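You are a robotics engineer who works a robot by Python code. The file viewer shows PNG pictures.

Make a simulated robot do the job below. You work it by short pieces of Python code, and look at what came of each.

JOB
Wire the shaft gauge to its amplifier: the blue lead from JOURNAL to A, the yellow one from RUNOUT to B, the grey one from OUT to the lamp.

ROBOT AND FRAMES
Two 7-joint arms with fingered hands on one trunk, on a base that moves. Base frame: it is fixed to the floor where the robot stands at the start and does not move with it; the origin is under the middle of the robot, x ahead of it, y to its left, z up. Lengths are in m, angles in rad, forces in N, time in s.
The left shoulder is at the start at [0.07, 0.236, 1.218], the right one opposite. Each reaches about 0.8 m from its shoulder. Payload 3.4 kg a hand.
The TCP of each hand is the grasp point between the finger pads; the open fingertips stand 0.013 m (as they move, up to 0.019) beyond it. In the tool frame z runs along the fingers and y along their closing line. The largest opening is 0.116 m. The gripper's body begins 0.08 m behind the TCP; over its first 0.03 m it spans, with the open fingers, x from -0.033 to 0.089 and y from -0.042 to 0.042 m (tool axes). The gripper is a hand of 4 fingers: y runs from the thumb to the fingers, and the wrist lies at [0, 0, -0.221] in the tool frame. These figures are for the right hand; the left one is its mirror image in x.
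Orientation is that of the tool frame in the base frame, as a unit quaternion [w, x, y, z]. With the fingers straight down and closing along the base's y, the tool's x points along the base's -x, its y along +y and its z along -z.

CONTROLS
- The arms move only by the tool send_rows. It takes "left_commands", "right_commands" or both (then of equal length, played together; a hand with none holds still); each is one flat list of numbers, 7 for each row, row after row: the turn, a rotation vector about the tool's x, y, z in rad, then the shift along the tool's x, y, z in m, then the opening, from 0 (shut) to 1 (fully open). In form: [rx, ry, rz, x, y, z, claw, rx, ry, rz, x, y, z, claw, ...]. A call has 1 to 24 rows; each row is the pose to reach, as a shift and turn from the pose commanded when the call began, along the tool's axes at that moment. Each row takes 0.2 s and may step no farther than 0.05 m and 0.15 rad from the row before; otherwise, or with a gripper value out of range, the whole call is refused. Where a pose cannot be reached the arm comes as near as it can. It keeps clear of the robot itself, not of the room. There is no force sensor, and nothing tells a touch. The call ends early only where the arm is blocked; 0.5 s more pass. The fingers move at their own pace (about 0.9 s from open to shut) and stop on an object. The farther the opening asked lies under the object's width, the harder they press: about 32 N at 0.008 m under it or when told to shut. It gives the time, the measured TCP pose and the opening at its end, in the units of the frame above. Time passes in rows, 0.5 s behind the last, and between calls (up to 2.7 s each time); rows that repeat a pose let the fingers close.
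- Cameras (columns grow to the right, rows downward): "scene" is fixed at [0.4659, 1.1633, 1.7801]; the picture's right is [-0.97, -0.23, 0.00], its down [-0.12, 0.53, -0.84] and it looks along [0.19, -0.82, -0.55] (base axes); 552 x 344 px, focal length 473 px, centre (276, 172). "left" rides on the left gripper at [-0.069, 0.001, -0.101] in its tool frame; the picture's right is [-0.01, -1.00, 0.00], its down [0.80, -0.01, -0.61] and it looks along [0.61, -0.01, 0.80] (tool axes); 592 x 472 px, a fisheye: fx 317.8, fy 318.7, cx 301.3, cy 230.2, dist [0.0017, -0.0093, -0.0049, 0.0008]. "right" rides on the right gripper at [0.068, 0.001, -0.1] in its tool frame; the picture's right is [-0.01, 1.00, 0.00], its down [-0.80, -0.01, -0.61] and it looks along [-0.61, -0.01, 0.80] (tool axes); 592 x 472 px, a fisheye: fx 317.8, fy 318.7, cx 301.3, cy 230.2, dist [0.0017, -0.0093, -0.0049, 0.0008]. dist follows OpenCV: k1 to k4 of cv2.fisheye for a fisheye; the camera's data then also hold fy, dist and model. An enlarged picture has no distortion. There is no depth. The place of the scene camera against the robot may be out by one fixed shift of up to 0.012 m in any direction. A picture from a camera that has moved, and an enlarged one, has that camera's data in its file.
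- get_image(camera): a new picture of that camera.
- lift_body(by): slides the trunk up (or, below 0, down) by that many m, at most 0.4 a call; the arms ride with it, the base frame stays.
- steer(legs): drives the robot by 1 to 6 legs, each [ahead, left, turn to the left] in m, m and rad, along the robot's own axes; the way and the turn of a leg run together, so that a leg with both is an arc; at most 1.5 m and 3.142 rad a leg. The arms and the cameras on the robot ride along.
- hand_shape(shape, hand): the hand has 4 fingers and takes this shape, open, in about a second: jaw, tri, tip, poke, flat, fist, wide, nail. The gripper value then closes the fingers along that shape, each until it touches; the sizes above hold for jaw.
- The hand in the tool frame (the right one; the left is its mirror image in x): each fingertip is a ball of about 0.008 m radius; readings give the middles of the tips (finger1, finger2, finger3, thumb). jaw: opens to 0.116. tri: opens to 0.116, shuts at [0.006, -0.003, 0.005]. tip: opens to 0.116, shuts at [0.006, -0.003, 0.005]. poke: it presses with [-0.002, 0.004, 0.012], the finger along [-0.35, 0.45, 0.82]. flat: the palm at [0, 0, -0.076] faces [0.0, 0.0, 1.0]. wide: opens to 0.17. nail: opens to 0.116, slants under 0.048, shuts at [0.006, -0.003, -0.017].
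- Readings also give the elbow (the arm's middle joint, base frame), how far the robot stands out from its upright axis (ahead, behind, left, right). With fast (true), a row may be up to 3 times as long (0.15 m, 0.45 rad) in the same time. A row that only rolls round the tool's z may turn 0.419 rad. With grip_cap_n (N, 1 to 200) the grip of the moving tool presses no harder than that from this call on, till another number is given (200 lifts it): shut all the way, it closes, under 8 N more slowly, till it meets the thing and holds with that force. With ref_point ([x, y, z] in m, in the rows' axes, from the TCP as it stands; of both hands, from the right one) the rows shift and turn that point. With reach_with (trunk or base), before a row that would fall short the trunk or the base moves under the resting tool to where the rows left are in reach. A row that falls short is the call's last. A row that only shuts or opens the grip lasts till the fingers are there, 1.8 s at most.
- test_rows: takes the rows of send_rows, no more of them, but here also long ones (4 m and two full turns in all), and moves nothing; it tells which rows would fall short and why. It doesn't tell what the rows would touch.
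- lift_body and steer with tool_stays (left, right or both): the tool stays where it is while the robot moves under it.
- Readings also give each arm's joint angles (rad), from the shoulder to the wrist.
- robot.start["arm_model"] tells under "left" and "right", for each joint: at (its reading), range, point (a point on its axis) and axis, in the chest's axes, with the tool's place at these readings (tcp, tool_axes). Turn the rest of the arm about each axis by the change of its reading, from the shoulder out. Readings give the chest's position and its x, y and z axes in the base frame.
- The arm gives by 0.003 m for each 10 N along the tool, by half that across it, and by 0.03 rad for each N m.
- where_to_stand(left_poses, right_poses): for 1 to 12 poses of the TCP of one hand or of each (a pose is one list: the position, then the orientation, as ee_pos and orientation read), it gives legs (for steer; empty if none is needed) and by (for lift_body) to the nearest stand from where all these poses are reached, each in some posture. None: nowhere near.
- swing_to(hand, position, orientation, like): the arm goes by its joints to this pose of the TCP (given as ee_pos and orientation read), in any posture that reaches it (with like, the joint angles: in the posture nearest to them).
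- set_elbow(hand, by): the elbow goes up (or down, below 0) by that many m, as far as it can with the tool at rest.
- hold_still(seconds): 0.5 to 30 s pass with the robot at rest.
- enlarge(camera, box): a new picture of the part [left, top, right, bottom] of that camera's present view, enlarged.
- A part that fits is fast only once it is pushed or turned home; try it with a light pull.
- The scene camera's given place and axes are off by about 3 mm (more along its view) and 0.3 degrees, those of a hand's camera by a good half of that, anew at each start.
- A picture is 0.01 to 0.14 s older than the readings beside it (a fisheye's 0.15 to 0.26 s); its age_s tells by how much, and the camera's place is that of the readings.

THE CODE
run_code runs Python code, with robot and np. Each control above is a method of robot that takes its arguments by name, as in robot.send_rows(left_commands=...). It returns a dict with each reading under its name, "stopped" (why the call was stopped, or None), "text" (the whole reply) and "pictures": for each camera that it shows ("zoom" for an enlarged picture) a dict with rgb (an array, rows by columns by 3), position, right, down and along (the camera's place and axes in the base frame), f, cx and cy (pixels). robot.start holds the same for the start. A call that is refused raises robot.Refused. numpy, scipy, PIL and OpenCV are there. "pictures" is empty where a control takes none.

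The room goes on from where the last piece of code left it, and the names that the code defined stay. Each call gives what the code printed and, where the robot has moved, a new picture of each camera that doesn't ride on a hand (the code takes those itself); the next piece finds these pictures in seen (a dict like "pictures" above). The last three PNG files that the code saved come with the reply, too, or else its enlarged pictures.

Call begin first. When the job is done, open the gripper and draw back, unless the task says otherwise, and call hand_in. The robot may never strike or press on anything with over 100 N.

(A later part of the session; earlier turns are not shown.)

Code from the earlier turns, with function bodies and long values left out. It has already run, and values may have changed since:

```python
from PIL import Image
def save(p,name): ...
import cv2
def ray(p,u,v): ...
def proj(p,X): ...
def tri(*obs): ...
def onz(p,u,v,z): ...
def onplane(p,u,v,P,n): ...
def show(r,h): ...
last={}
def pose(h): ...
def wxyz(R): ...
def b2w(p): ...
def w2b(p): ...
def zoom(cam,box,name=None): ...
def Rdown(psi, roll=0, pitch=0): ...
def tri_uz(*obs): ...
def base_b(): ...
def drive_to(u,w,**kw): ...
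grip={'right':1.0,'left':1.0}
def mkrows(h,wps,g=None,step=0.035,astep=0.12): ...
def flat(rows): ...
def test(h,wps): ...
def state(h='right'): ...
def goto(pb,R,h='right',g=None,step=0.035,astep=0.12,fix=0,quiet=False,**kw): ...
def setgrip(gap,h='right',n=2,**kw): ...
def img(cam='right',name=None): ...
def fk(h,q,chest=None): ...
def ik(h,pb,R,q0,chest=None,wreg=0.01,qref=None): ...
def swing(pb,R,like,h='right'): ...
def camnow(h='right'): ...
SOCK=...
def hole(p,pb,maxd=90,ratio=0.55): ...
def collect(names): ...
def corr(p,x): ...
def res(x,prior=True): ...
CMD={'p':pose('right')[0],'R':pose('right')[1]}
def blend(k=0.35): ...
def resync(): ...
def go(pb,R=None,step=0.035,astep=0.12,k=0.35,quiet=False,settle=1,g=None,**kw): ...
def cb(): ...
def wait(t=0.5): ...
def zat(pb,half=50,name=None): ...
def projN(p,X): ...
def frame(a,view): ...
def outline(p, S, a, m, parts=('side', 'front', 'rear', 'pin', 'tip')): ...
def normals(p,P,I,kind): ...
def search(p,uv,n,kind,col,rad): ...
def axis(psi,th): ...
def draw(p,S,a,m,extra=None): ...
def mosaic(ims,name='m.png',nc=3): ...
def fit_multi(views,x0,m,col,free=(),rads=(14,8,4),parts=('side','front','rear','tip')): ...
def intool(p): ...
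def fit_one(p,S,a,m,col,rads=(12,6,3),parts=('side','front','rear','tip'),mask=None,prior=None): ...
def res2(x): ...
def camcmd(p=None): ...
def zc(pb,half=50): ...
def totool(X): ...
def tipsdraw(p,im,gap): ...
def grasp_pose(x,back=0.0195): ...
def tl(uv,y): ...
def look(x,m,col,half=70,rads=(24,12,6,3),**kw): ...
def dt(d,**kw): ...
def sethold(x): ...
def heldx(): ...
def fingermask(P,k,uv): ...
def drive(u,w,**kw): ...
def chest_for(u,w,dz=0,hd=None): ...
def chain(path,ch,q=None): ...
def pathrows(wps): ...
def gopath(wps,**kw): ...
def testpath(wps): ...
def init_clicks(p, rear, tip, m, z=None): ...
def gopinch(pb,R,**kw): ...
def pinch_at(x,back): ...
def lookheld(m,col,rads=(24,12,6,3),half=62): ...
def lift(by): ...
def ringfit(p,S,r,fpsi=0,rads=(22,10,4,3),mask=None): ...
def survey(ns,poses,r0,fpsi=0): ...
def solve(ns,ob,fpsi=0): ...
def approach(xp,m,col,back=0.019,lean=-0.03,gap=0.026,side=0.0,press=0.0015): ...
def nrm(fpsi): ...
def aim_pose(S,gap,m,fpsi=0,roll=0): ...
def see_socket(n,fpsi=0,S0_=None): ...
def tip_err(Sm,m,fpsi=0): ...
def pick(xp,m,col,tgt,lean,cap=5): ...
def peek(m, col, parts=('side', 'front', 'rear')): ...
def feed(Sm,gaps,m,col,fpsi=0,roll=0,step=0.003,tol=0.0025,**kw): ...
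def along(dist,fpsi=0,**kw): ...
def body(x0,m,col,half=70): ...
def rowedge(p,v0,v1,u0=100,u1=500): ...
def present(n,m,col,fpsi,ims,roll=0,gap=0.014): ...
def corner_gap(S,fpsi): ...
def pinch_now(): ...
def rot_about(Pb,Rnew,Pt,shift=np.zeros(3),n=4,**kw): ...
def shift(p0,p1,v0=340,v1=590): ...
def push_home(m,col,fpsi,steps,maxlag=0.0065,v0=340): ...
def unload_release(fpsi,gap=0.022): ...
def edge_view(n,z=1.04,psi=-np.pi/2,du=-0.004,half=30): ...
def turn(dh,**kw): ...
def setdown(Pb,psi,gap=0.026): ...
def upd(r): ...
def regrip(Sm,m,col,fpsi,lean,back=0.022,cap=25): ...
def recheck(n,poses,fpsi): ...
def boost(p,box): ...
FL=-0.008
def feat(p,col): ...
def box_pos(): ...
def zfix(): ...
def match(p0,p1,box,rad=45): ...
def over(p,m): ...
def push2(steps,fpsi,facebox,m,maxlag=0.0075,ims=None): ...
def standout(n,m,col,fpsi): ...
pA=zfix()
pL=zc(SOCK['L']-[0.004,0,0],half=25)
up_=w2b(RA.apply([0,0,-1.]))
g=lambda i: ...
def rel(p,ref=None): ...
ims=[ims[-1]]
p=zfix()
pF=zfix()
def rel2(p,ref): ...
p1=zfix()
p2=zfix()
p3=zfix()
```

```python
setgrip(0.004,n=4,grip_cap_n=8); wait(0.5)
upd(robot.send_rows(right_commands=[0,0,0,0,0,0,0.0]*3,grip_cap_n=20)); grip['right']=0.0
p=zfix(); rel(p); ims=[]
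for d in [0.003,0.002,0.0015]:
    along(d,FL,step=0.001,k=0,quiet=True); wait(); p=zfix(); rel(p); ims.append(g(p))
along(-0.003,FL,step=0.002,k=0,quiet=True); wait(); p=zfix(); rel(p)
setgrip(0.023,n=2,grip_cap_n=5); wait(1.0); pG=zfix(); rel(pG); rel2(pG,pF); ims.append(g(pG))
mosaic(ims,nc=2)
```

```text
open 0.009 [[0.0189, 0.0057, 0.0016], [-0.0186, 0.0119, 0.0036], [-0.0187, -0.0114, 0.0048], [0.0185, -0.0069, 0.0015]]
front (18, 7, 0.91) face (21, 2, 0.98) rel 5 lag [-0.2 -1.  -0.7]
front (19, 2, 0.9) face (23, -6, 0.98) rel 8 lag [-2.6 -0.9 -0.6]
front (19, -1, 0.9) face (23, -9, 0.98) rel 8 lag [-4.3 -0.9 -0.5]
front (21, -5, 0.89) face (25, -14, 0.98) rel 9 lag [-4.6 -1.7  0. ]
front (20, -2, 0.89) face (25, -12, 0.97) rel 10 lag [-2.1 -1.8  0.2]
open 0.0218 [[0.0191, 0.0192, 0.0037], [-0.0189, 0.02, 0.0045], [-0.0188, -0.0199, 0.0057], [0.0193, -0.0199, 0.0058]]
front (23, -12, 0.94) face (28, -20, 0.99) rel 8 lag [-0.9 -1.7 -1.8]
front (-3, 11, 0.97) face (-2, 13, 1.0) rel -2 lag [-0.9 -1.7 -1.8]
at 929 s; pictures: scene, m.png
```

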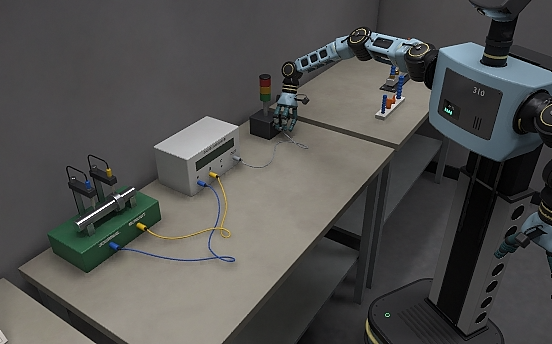

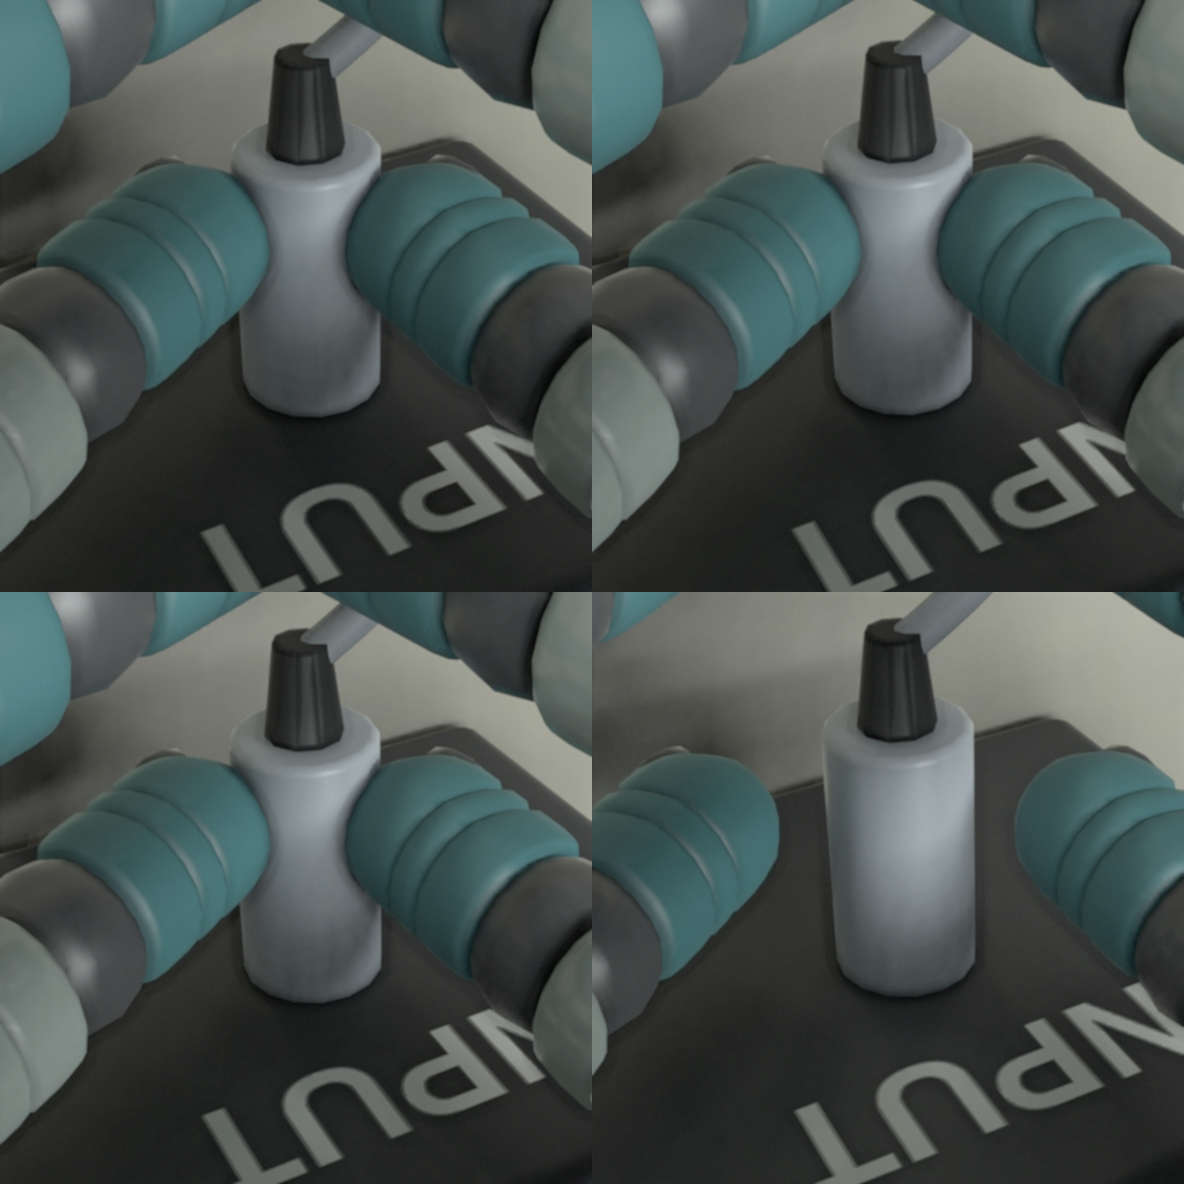

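```python
go(cb()+up_*0.03+np.array([-0.005,0,0]),step=0.005,k=0)
go(cb()+np.array([-0.03,0,0.035]),step=0.01,k=0)
go([0.85,-0.16,1.0],Rdown(-1.4),k=0); go([0.86,-0.12,1.0],Rdown(-2.8),k=0); go([0.888,-0.10,0.95],Rdown(-2.8),step=0.02,k=0); wait()
pL3=zc(SOCK['L']-[0.004,0,0],half=25); print(w2b(pL3['position'])-SOCK['L'])
mosaic([g(pL),g(pL3)],nc=2)
```

```text
at [ 0.9194 -0.166   0.9271] err mm [ 0.8 -1.8 -0.8] rot [-0.001  0.002  0.002] open 0.0219
at [ 0.8865 -0.1661  0.9613] err mm [-2.1 -1.8 -1.6] rot [-0.003 -0.001  0.002] open 0.0219
at [ 0.8504 -0.161   0.9998] err mm [ 0.4 -1.  -0.2] rot [-0.007 -0.005 -0.005] open 0.0219
at [ 0.8589 -0.121   0.9994] err mm [-1.1 -1.  -0.6] rot [-0.002 -0.001 -0.003] open 0.0219
at [ 0.8872 -0.1     0.9492] err mm [-0.8  0.  -0.8] rot [-0.003  0.001 -0.003] open 0.0219
[-0.0073  0.0708  0.1578]
at 940 s; pictures: scene, m.png
```

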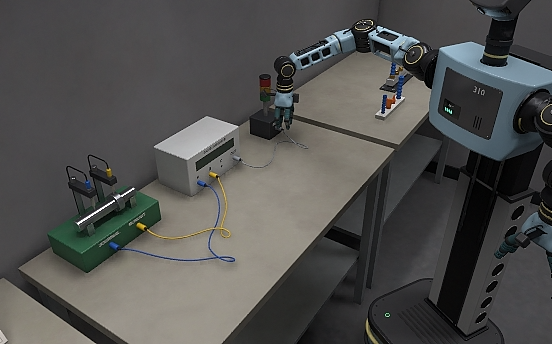

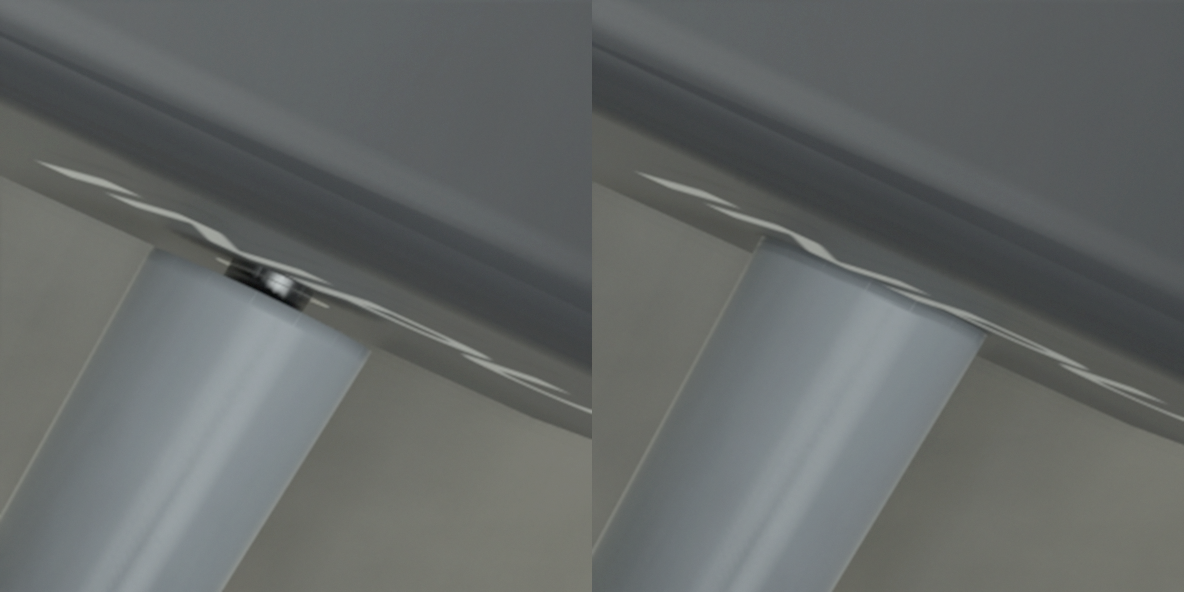

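```python
go([0.86,-0.10,1.06],Rdown(-2.8),k=0)
state()
print({k:v for k,v in last.items() if 'base' in k or 'stand' in k or 'left_ee' in k})
```

```text
at [ 0.8588 -0.1023  1.0566] err mm [-1.2 -2.3 -3.4] rot [-0.004 -0.001 -0.003] open 0.0219
right b [ 0.8588 -0.1023  1.0566] open 0.0219 q [0.74, 1.847, -0.86, 1.644, 1.763, -1.457, 2.149] elb [ 0.651  -0.3227  1.3059]
{'left_ee_pos': [0.1232, 0.3935, 1.0972], 'stands out': [0.454, 0.263, 0.571, 0.646]}
at 942 s; pictures: scene
```

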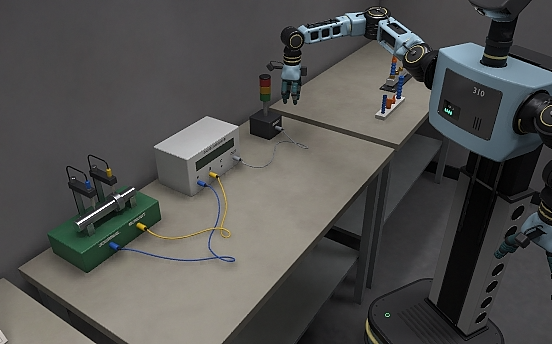

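```python
r=drive(0.188,0.22); print(r['stopped'])
def close_view(n,z):
    S=SOCK[n]; r=go([S[0]-0.0695,S[1]+0.02,z],Rdown(-2.8),k=0,step=0.025); wait()
    p=zc(S-[0.004,0,0],half=25); print(n,w2b(p['position'])-S); return p
V={n:close_view(n,1.03) for n in ['OUT','B','A']}
p=img('right')
mosaic([g(V[n]) for n in ['OUT','B','A']]+[np.pad(p['rgb'],((60,60),(0,0),(0,0)))],nc=2)
```

```text
base [0.1922 0.2201 1.054 ] cmd-meas mm [ 3.1733 -0.8007  3.5   ]
None
at [0.889  0.1433 1.0286] err mm [-1.3 -2.9 -1.4] rot [-0.004 -0.001 -0.001] open 0.0219
OUT [-0.0073  0.0427  0.238 ]
at [0.8898 0.2752 1.0286] err mm [-2.  -1.3 -1.4] rot [-0.004 -0.001 -0.001] open 0.0219
B [-0.0073  0.0427  0.2385]
at [0.8898 0.3352 1.0275] err mm [-2.3 -1.4 -2.5] rot [-0.004 -0.001 -0.001] open 0.0219
A [-0.0073  0.0427  0.2384]
at 952 s; pictures: scene, m.png
```

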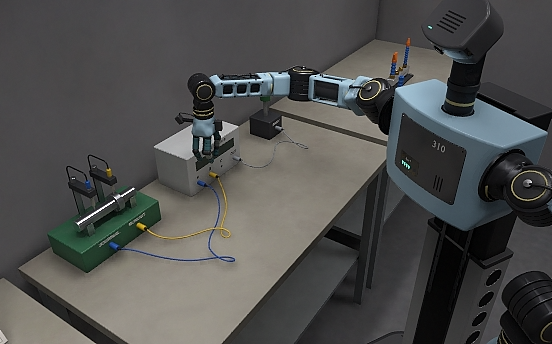

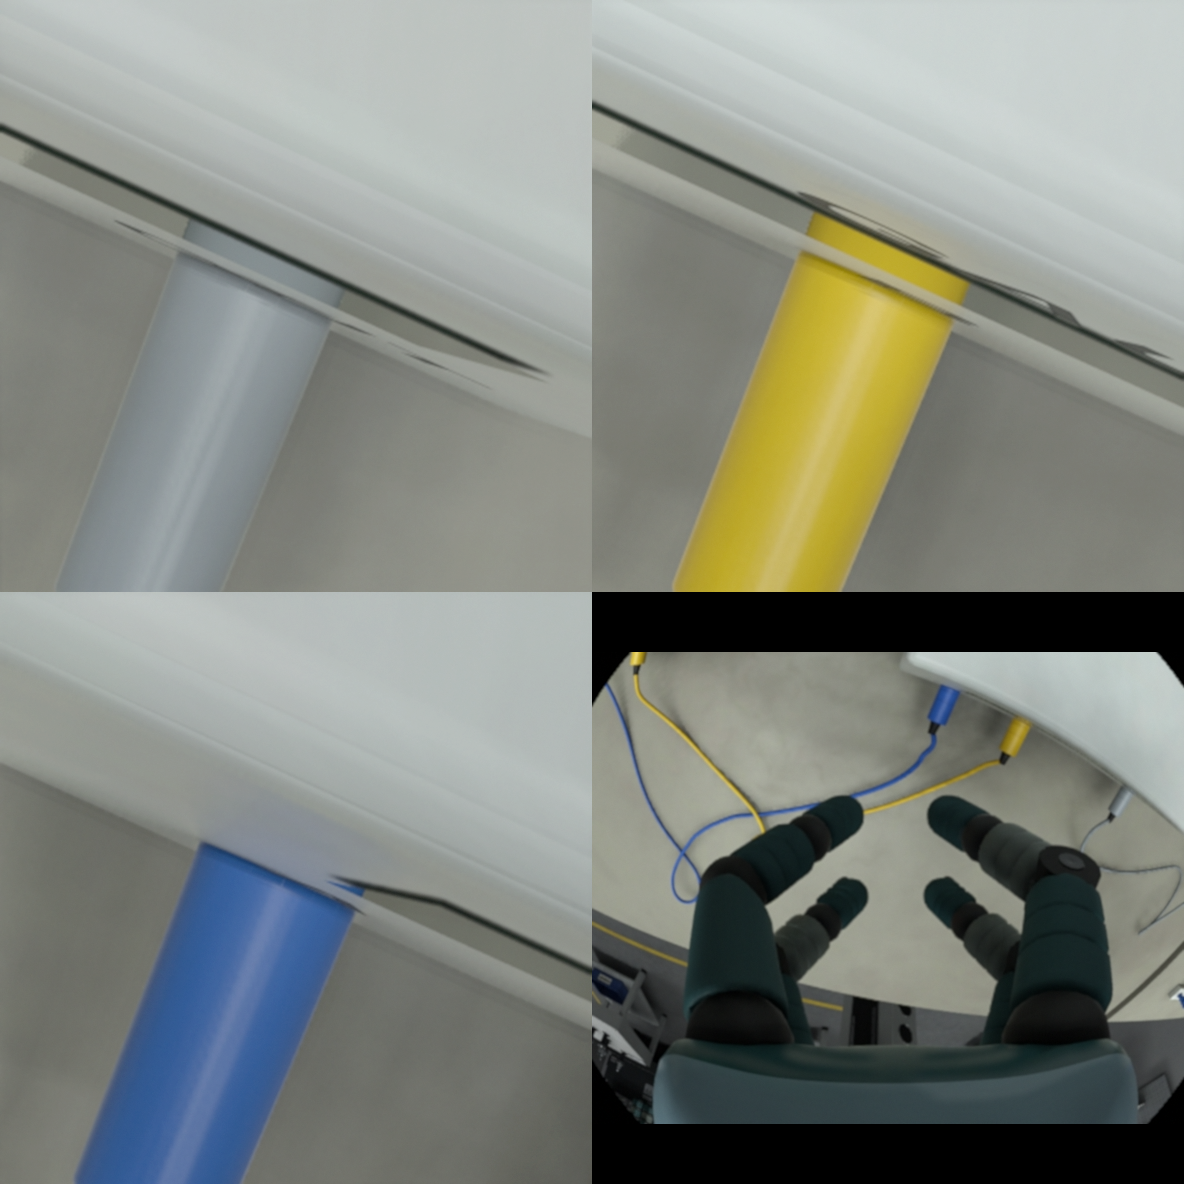

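```python
go([0.85,0.335,1.06],Rdown(-2.8),k=0)
r=drive(0.188,0.50); print(r['stopped'])
p=img('right'); Image.fromarray(p['rgb']).save('a.png'); state()
```

```text
at [0.8481 0.3322 1.0566] err mm [-1.9 -2.8 -3.4] rot [-0.004 -0.001 -0.001] open 0.0219
base [0.1785 0.5013 1.056 ] cmd-meas mm [-0.1988  3.5509  2.2   ]
None
right b [0.8362 0.6139 1.0578] open 0.0219 q [0.812, 1.473, -0.682, 1.576, 1.501, -1.703, 2.351] elb [0.6805 0.353  1.2443]
at 955 s; pictures: scene, a.png
```

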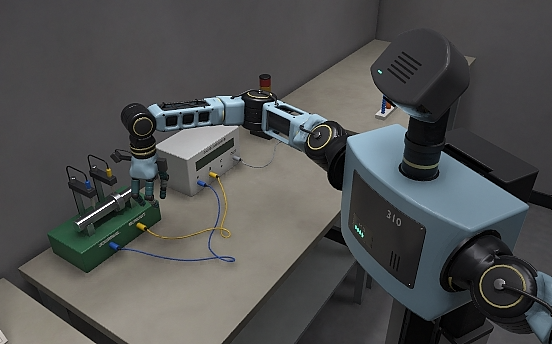

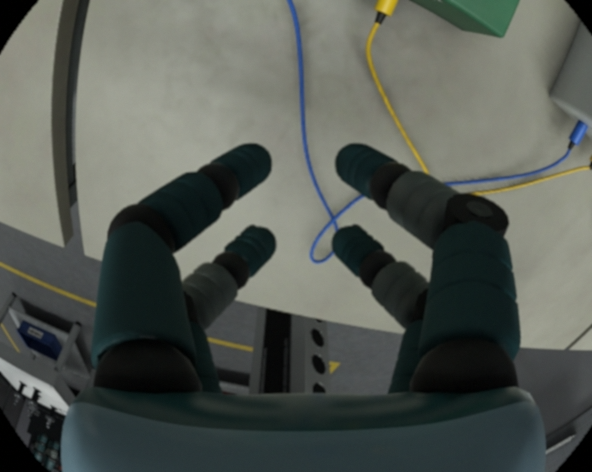

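```python
for n in ['R','J']: V[n]=close_view(n,1.04)
mosaic([g(V[n]) for n in ['R','J']],nc=2)
```

```text
at [0.8943 0.5998 1.0399] err mm [ 0.9 -1.4 -0.1] rot [-0.003  0.001  0.003] open 0.0219
R [-0.0073  0.0427  0.248 ]
at [0.8947 0.7013 1.0394] err mm [ 1.   0.2 -0.6] rot [-0.004 -0.001  0.003] open 0.0219
J [-0.0073  0.0427  0.2477]
at 959 s; pictures: scene, m.png
```

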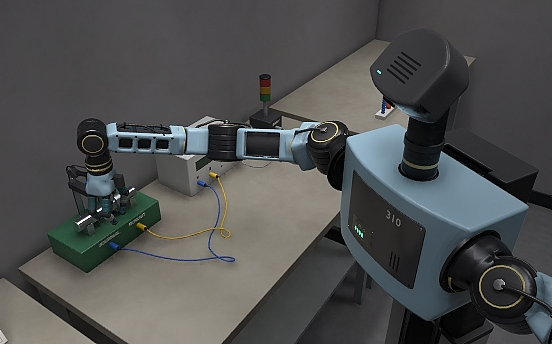

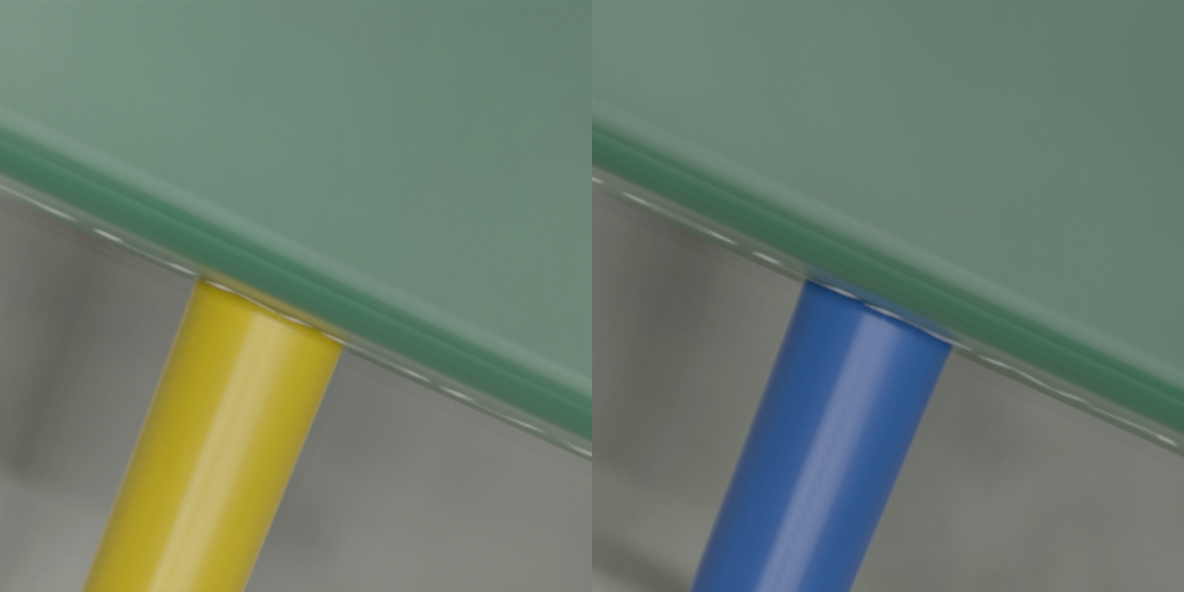

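```python
go([0.74,0.50,1.12],Rdown(-1.4),k=0)
go([0.66,0.40,1.12],Rdown(-0.3),k=0)
setgrip(0.116,n=3,grip_cap_n=200)
r=drive(0.13,-0.10); print(r['stopped']); wait(2.0); state()
s1=img('scene'); s0=robot.start['pictures']['scene']
a=np.hstack([cv2.resize(s['rgb'],(828,516),interpolation=cv2.INTER_CUBIC) for s in(s0,s1)]); Image.fromarray(a).save('a.png')
z1=zoom('scene',[85,195,175,265]); z2=zoom('scene',[180,135,260,198]); z3=zoom('scene',[235,95,315,158])
Image.fromarray(np.hstack([cv2.resize(z['rgb'],(560,440)) for z in(z1,z2,z3)])).save('b.png')
for nm,box in {'gauge':(50,160,110,240),'amp':(152,112,240,160),'lamp':(248,70,275,135),'bench2':(372,45,412,120)}.items(): print(nm,match(s0,s1,box,rad=10))
```

```text
at [0.7393 0.5009 1.1188] err mm [-0.7  0.9 -1.2] rot [-0.004 -0.002 -0.   ] open 0.0219
at [0.6599 0.4009 1.1192] err mm [-0.1  0.9 -0.8] rot [ 0.    -0.002 -0.003] open 0.0218
open 0.1161 [[0.0197, 0.0656, 0.0052], [-0.0198, 0.0655, 0.0043], [-0.0188, -0.0657, 0.005], [0.0185, -0.0663, 0.0051]]
base [ 0.1331 -0.1051  1.058 ] cmd-meas mm [3.3801 1.5635 1.1   ]
None
right b [ 0.611  -0.2061  1.1196] open 0.1161 q [1.552, 2.56, -1.215, 2.424, 1.845, -1.782, -0.318] elb [ 0.4183 -0.428   1.2706]
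gauge (0, 0, 1.0)
amp (0, 0, 1.0)
lamp (0, 0, 1.0)
bench2 (0, 0, 0.49)
at 973 s; pictures: scene, a.png, b.png
```

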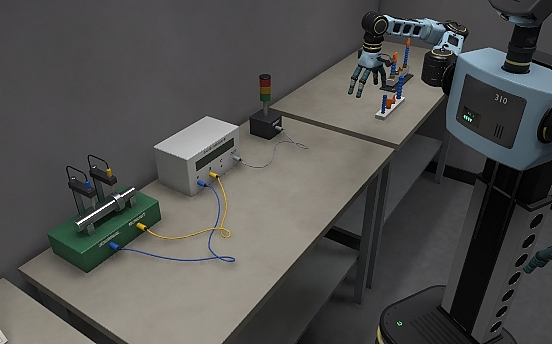

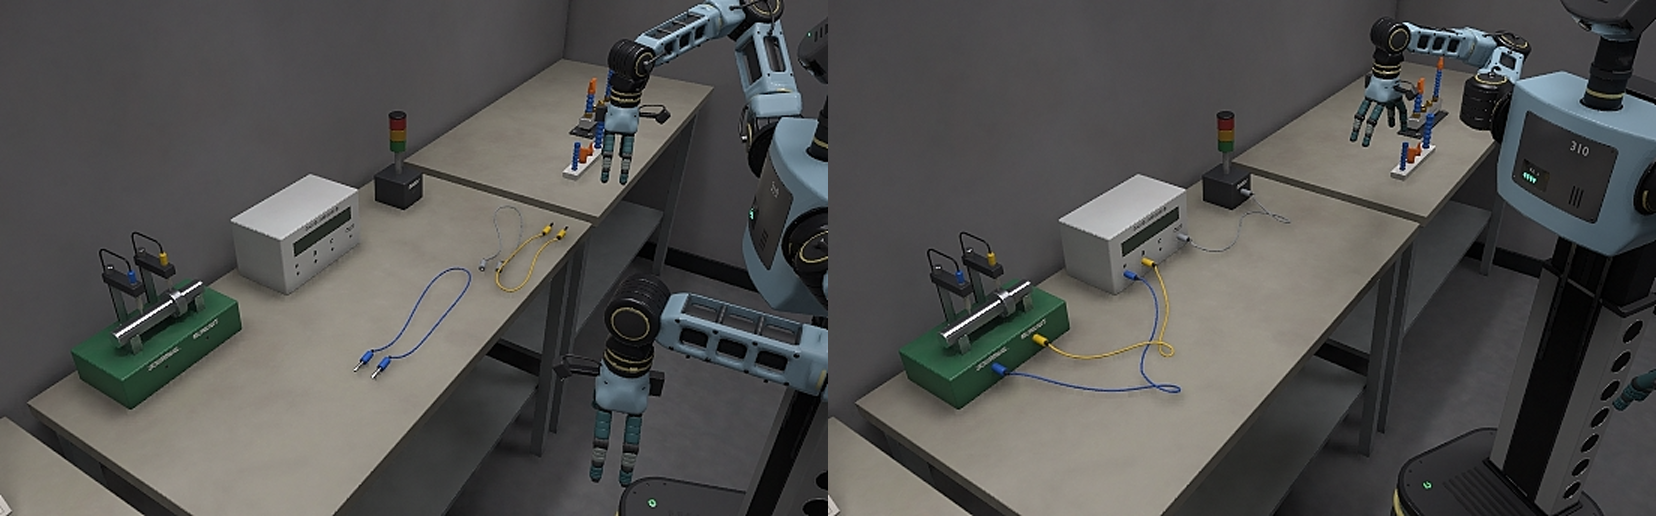

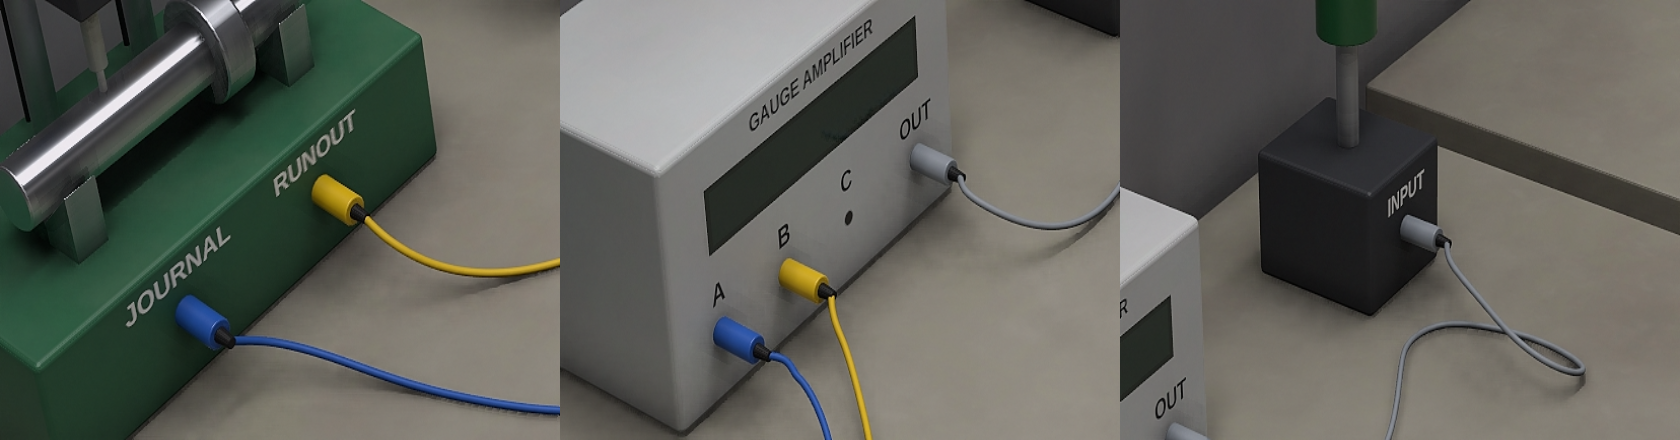

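Request:
hand_in()

```text
Handed in.
```

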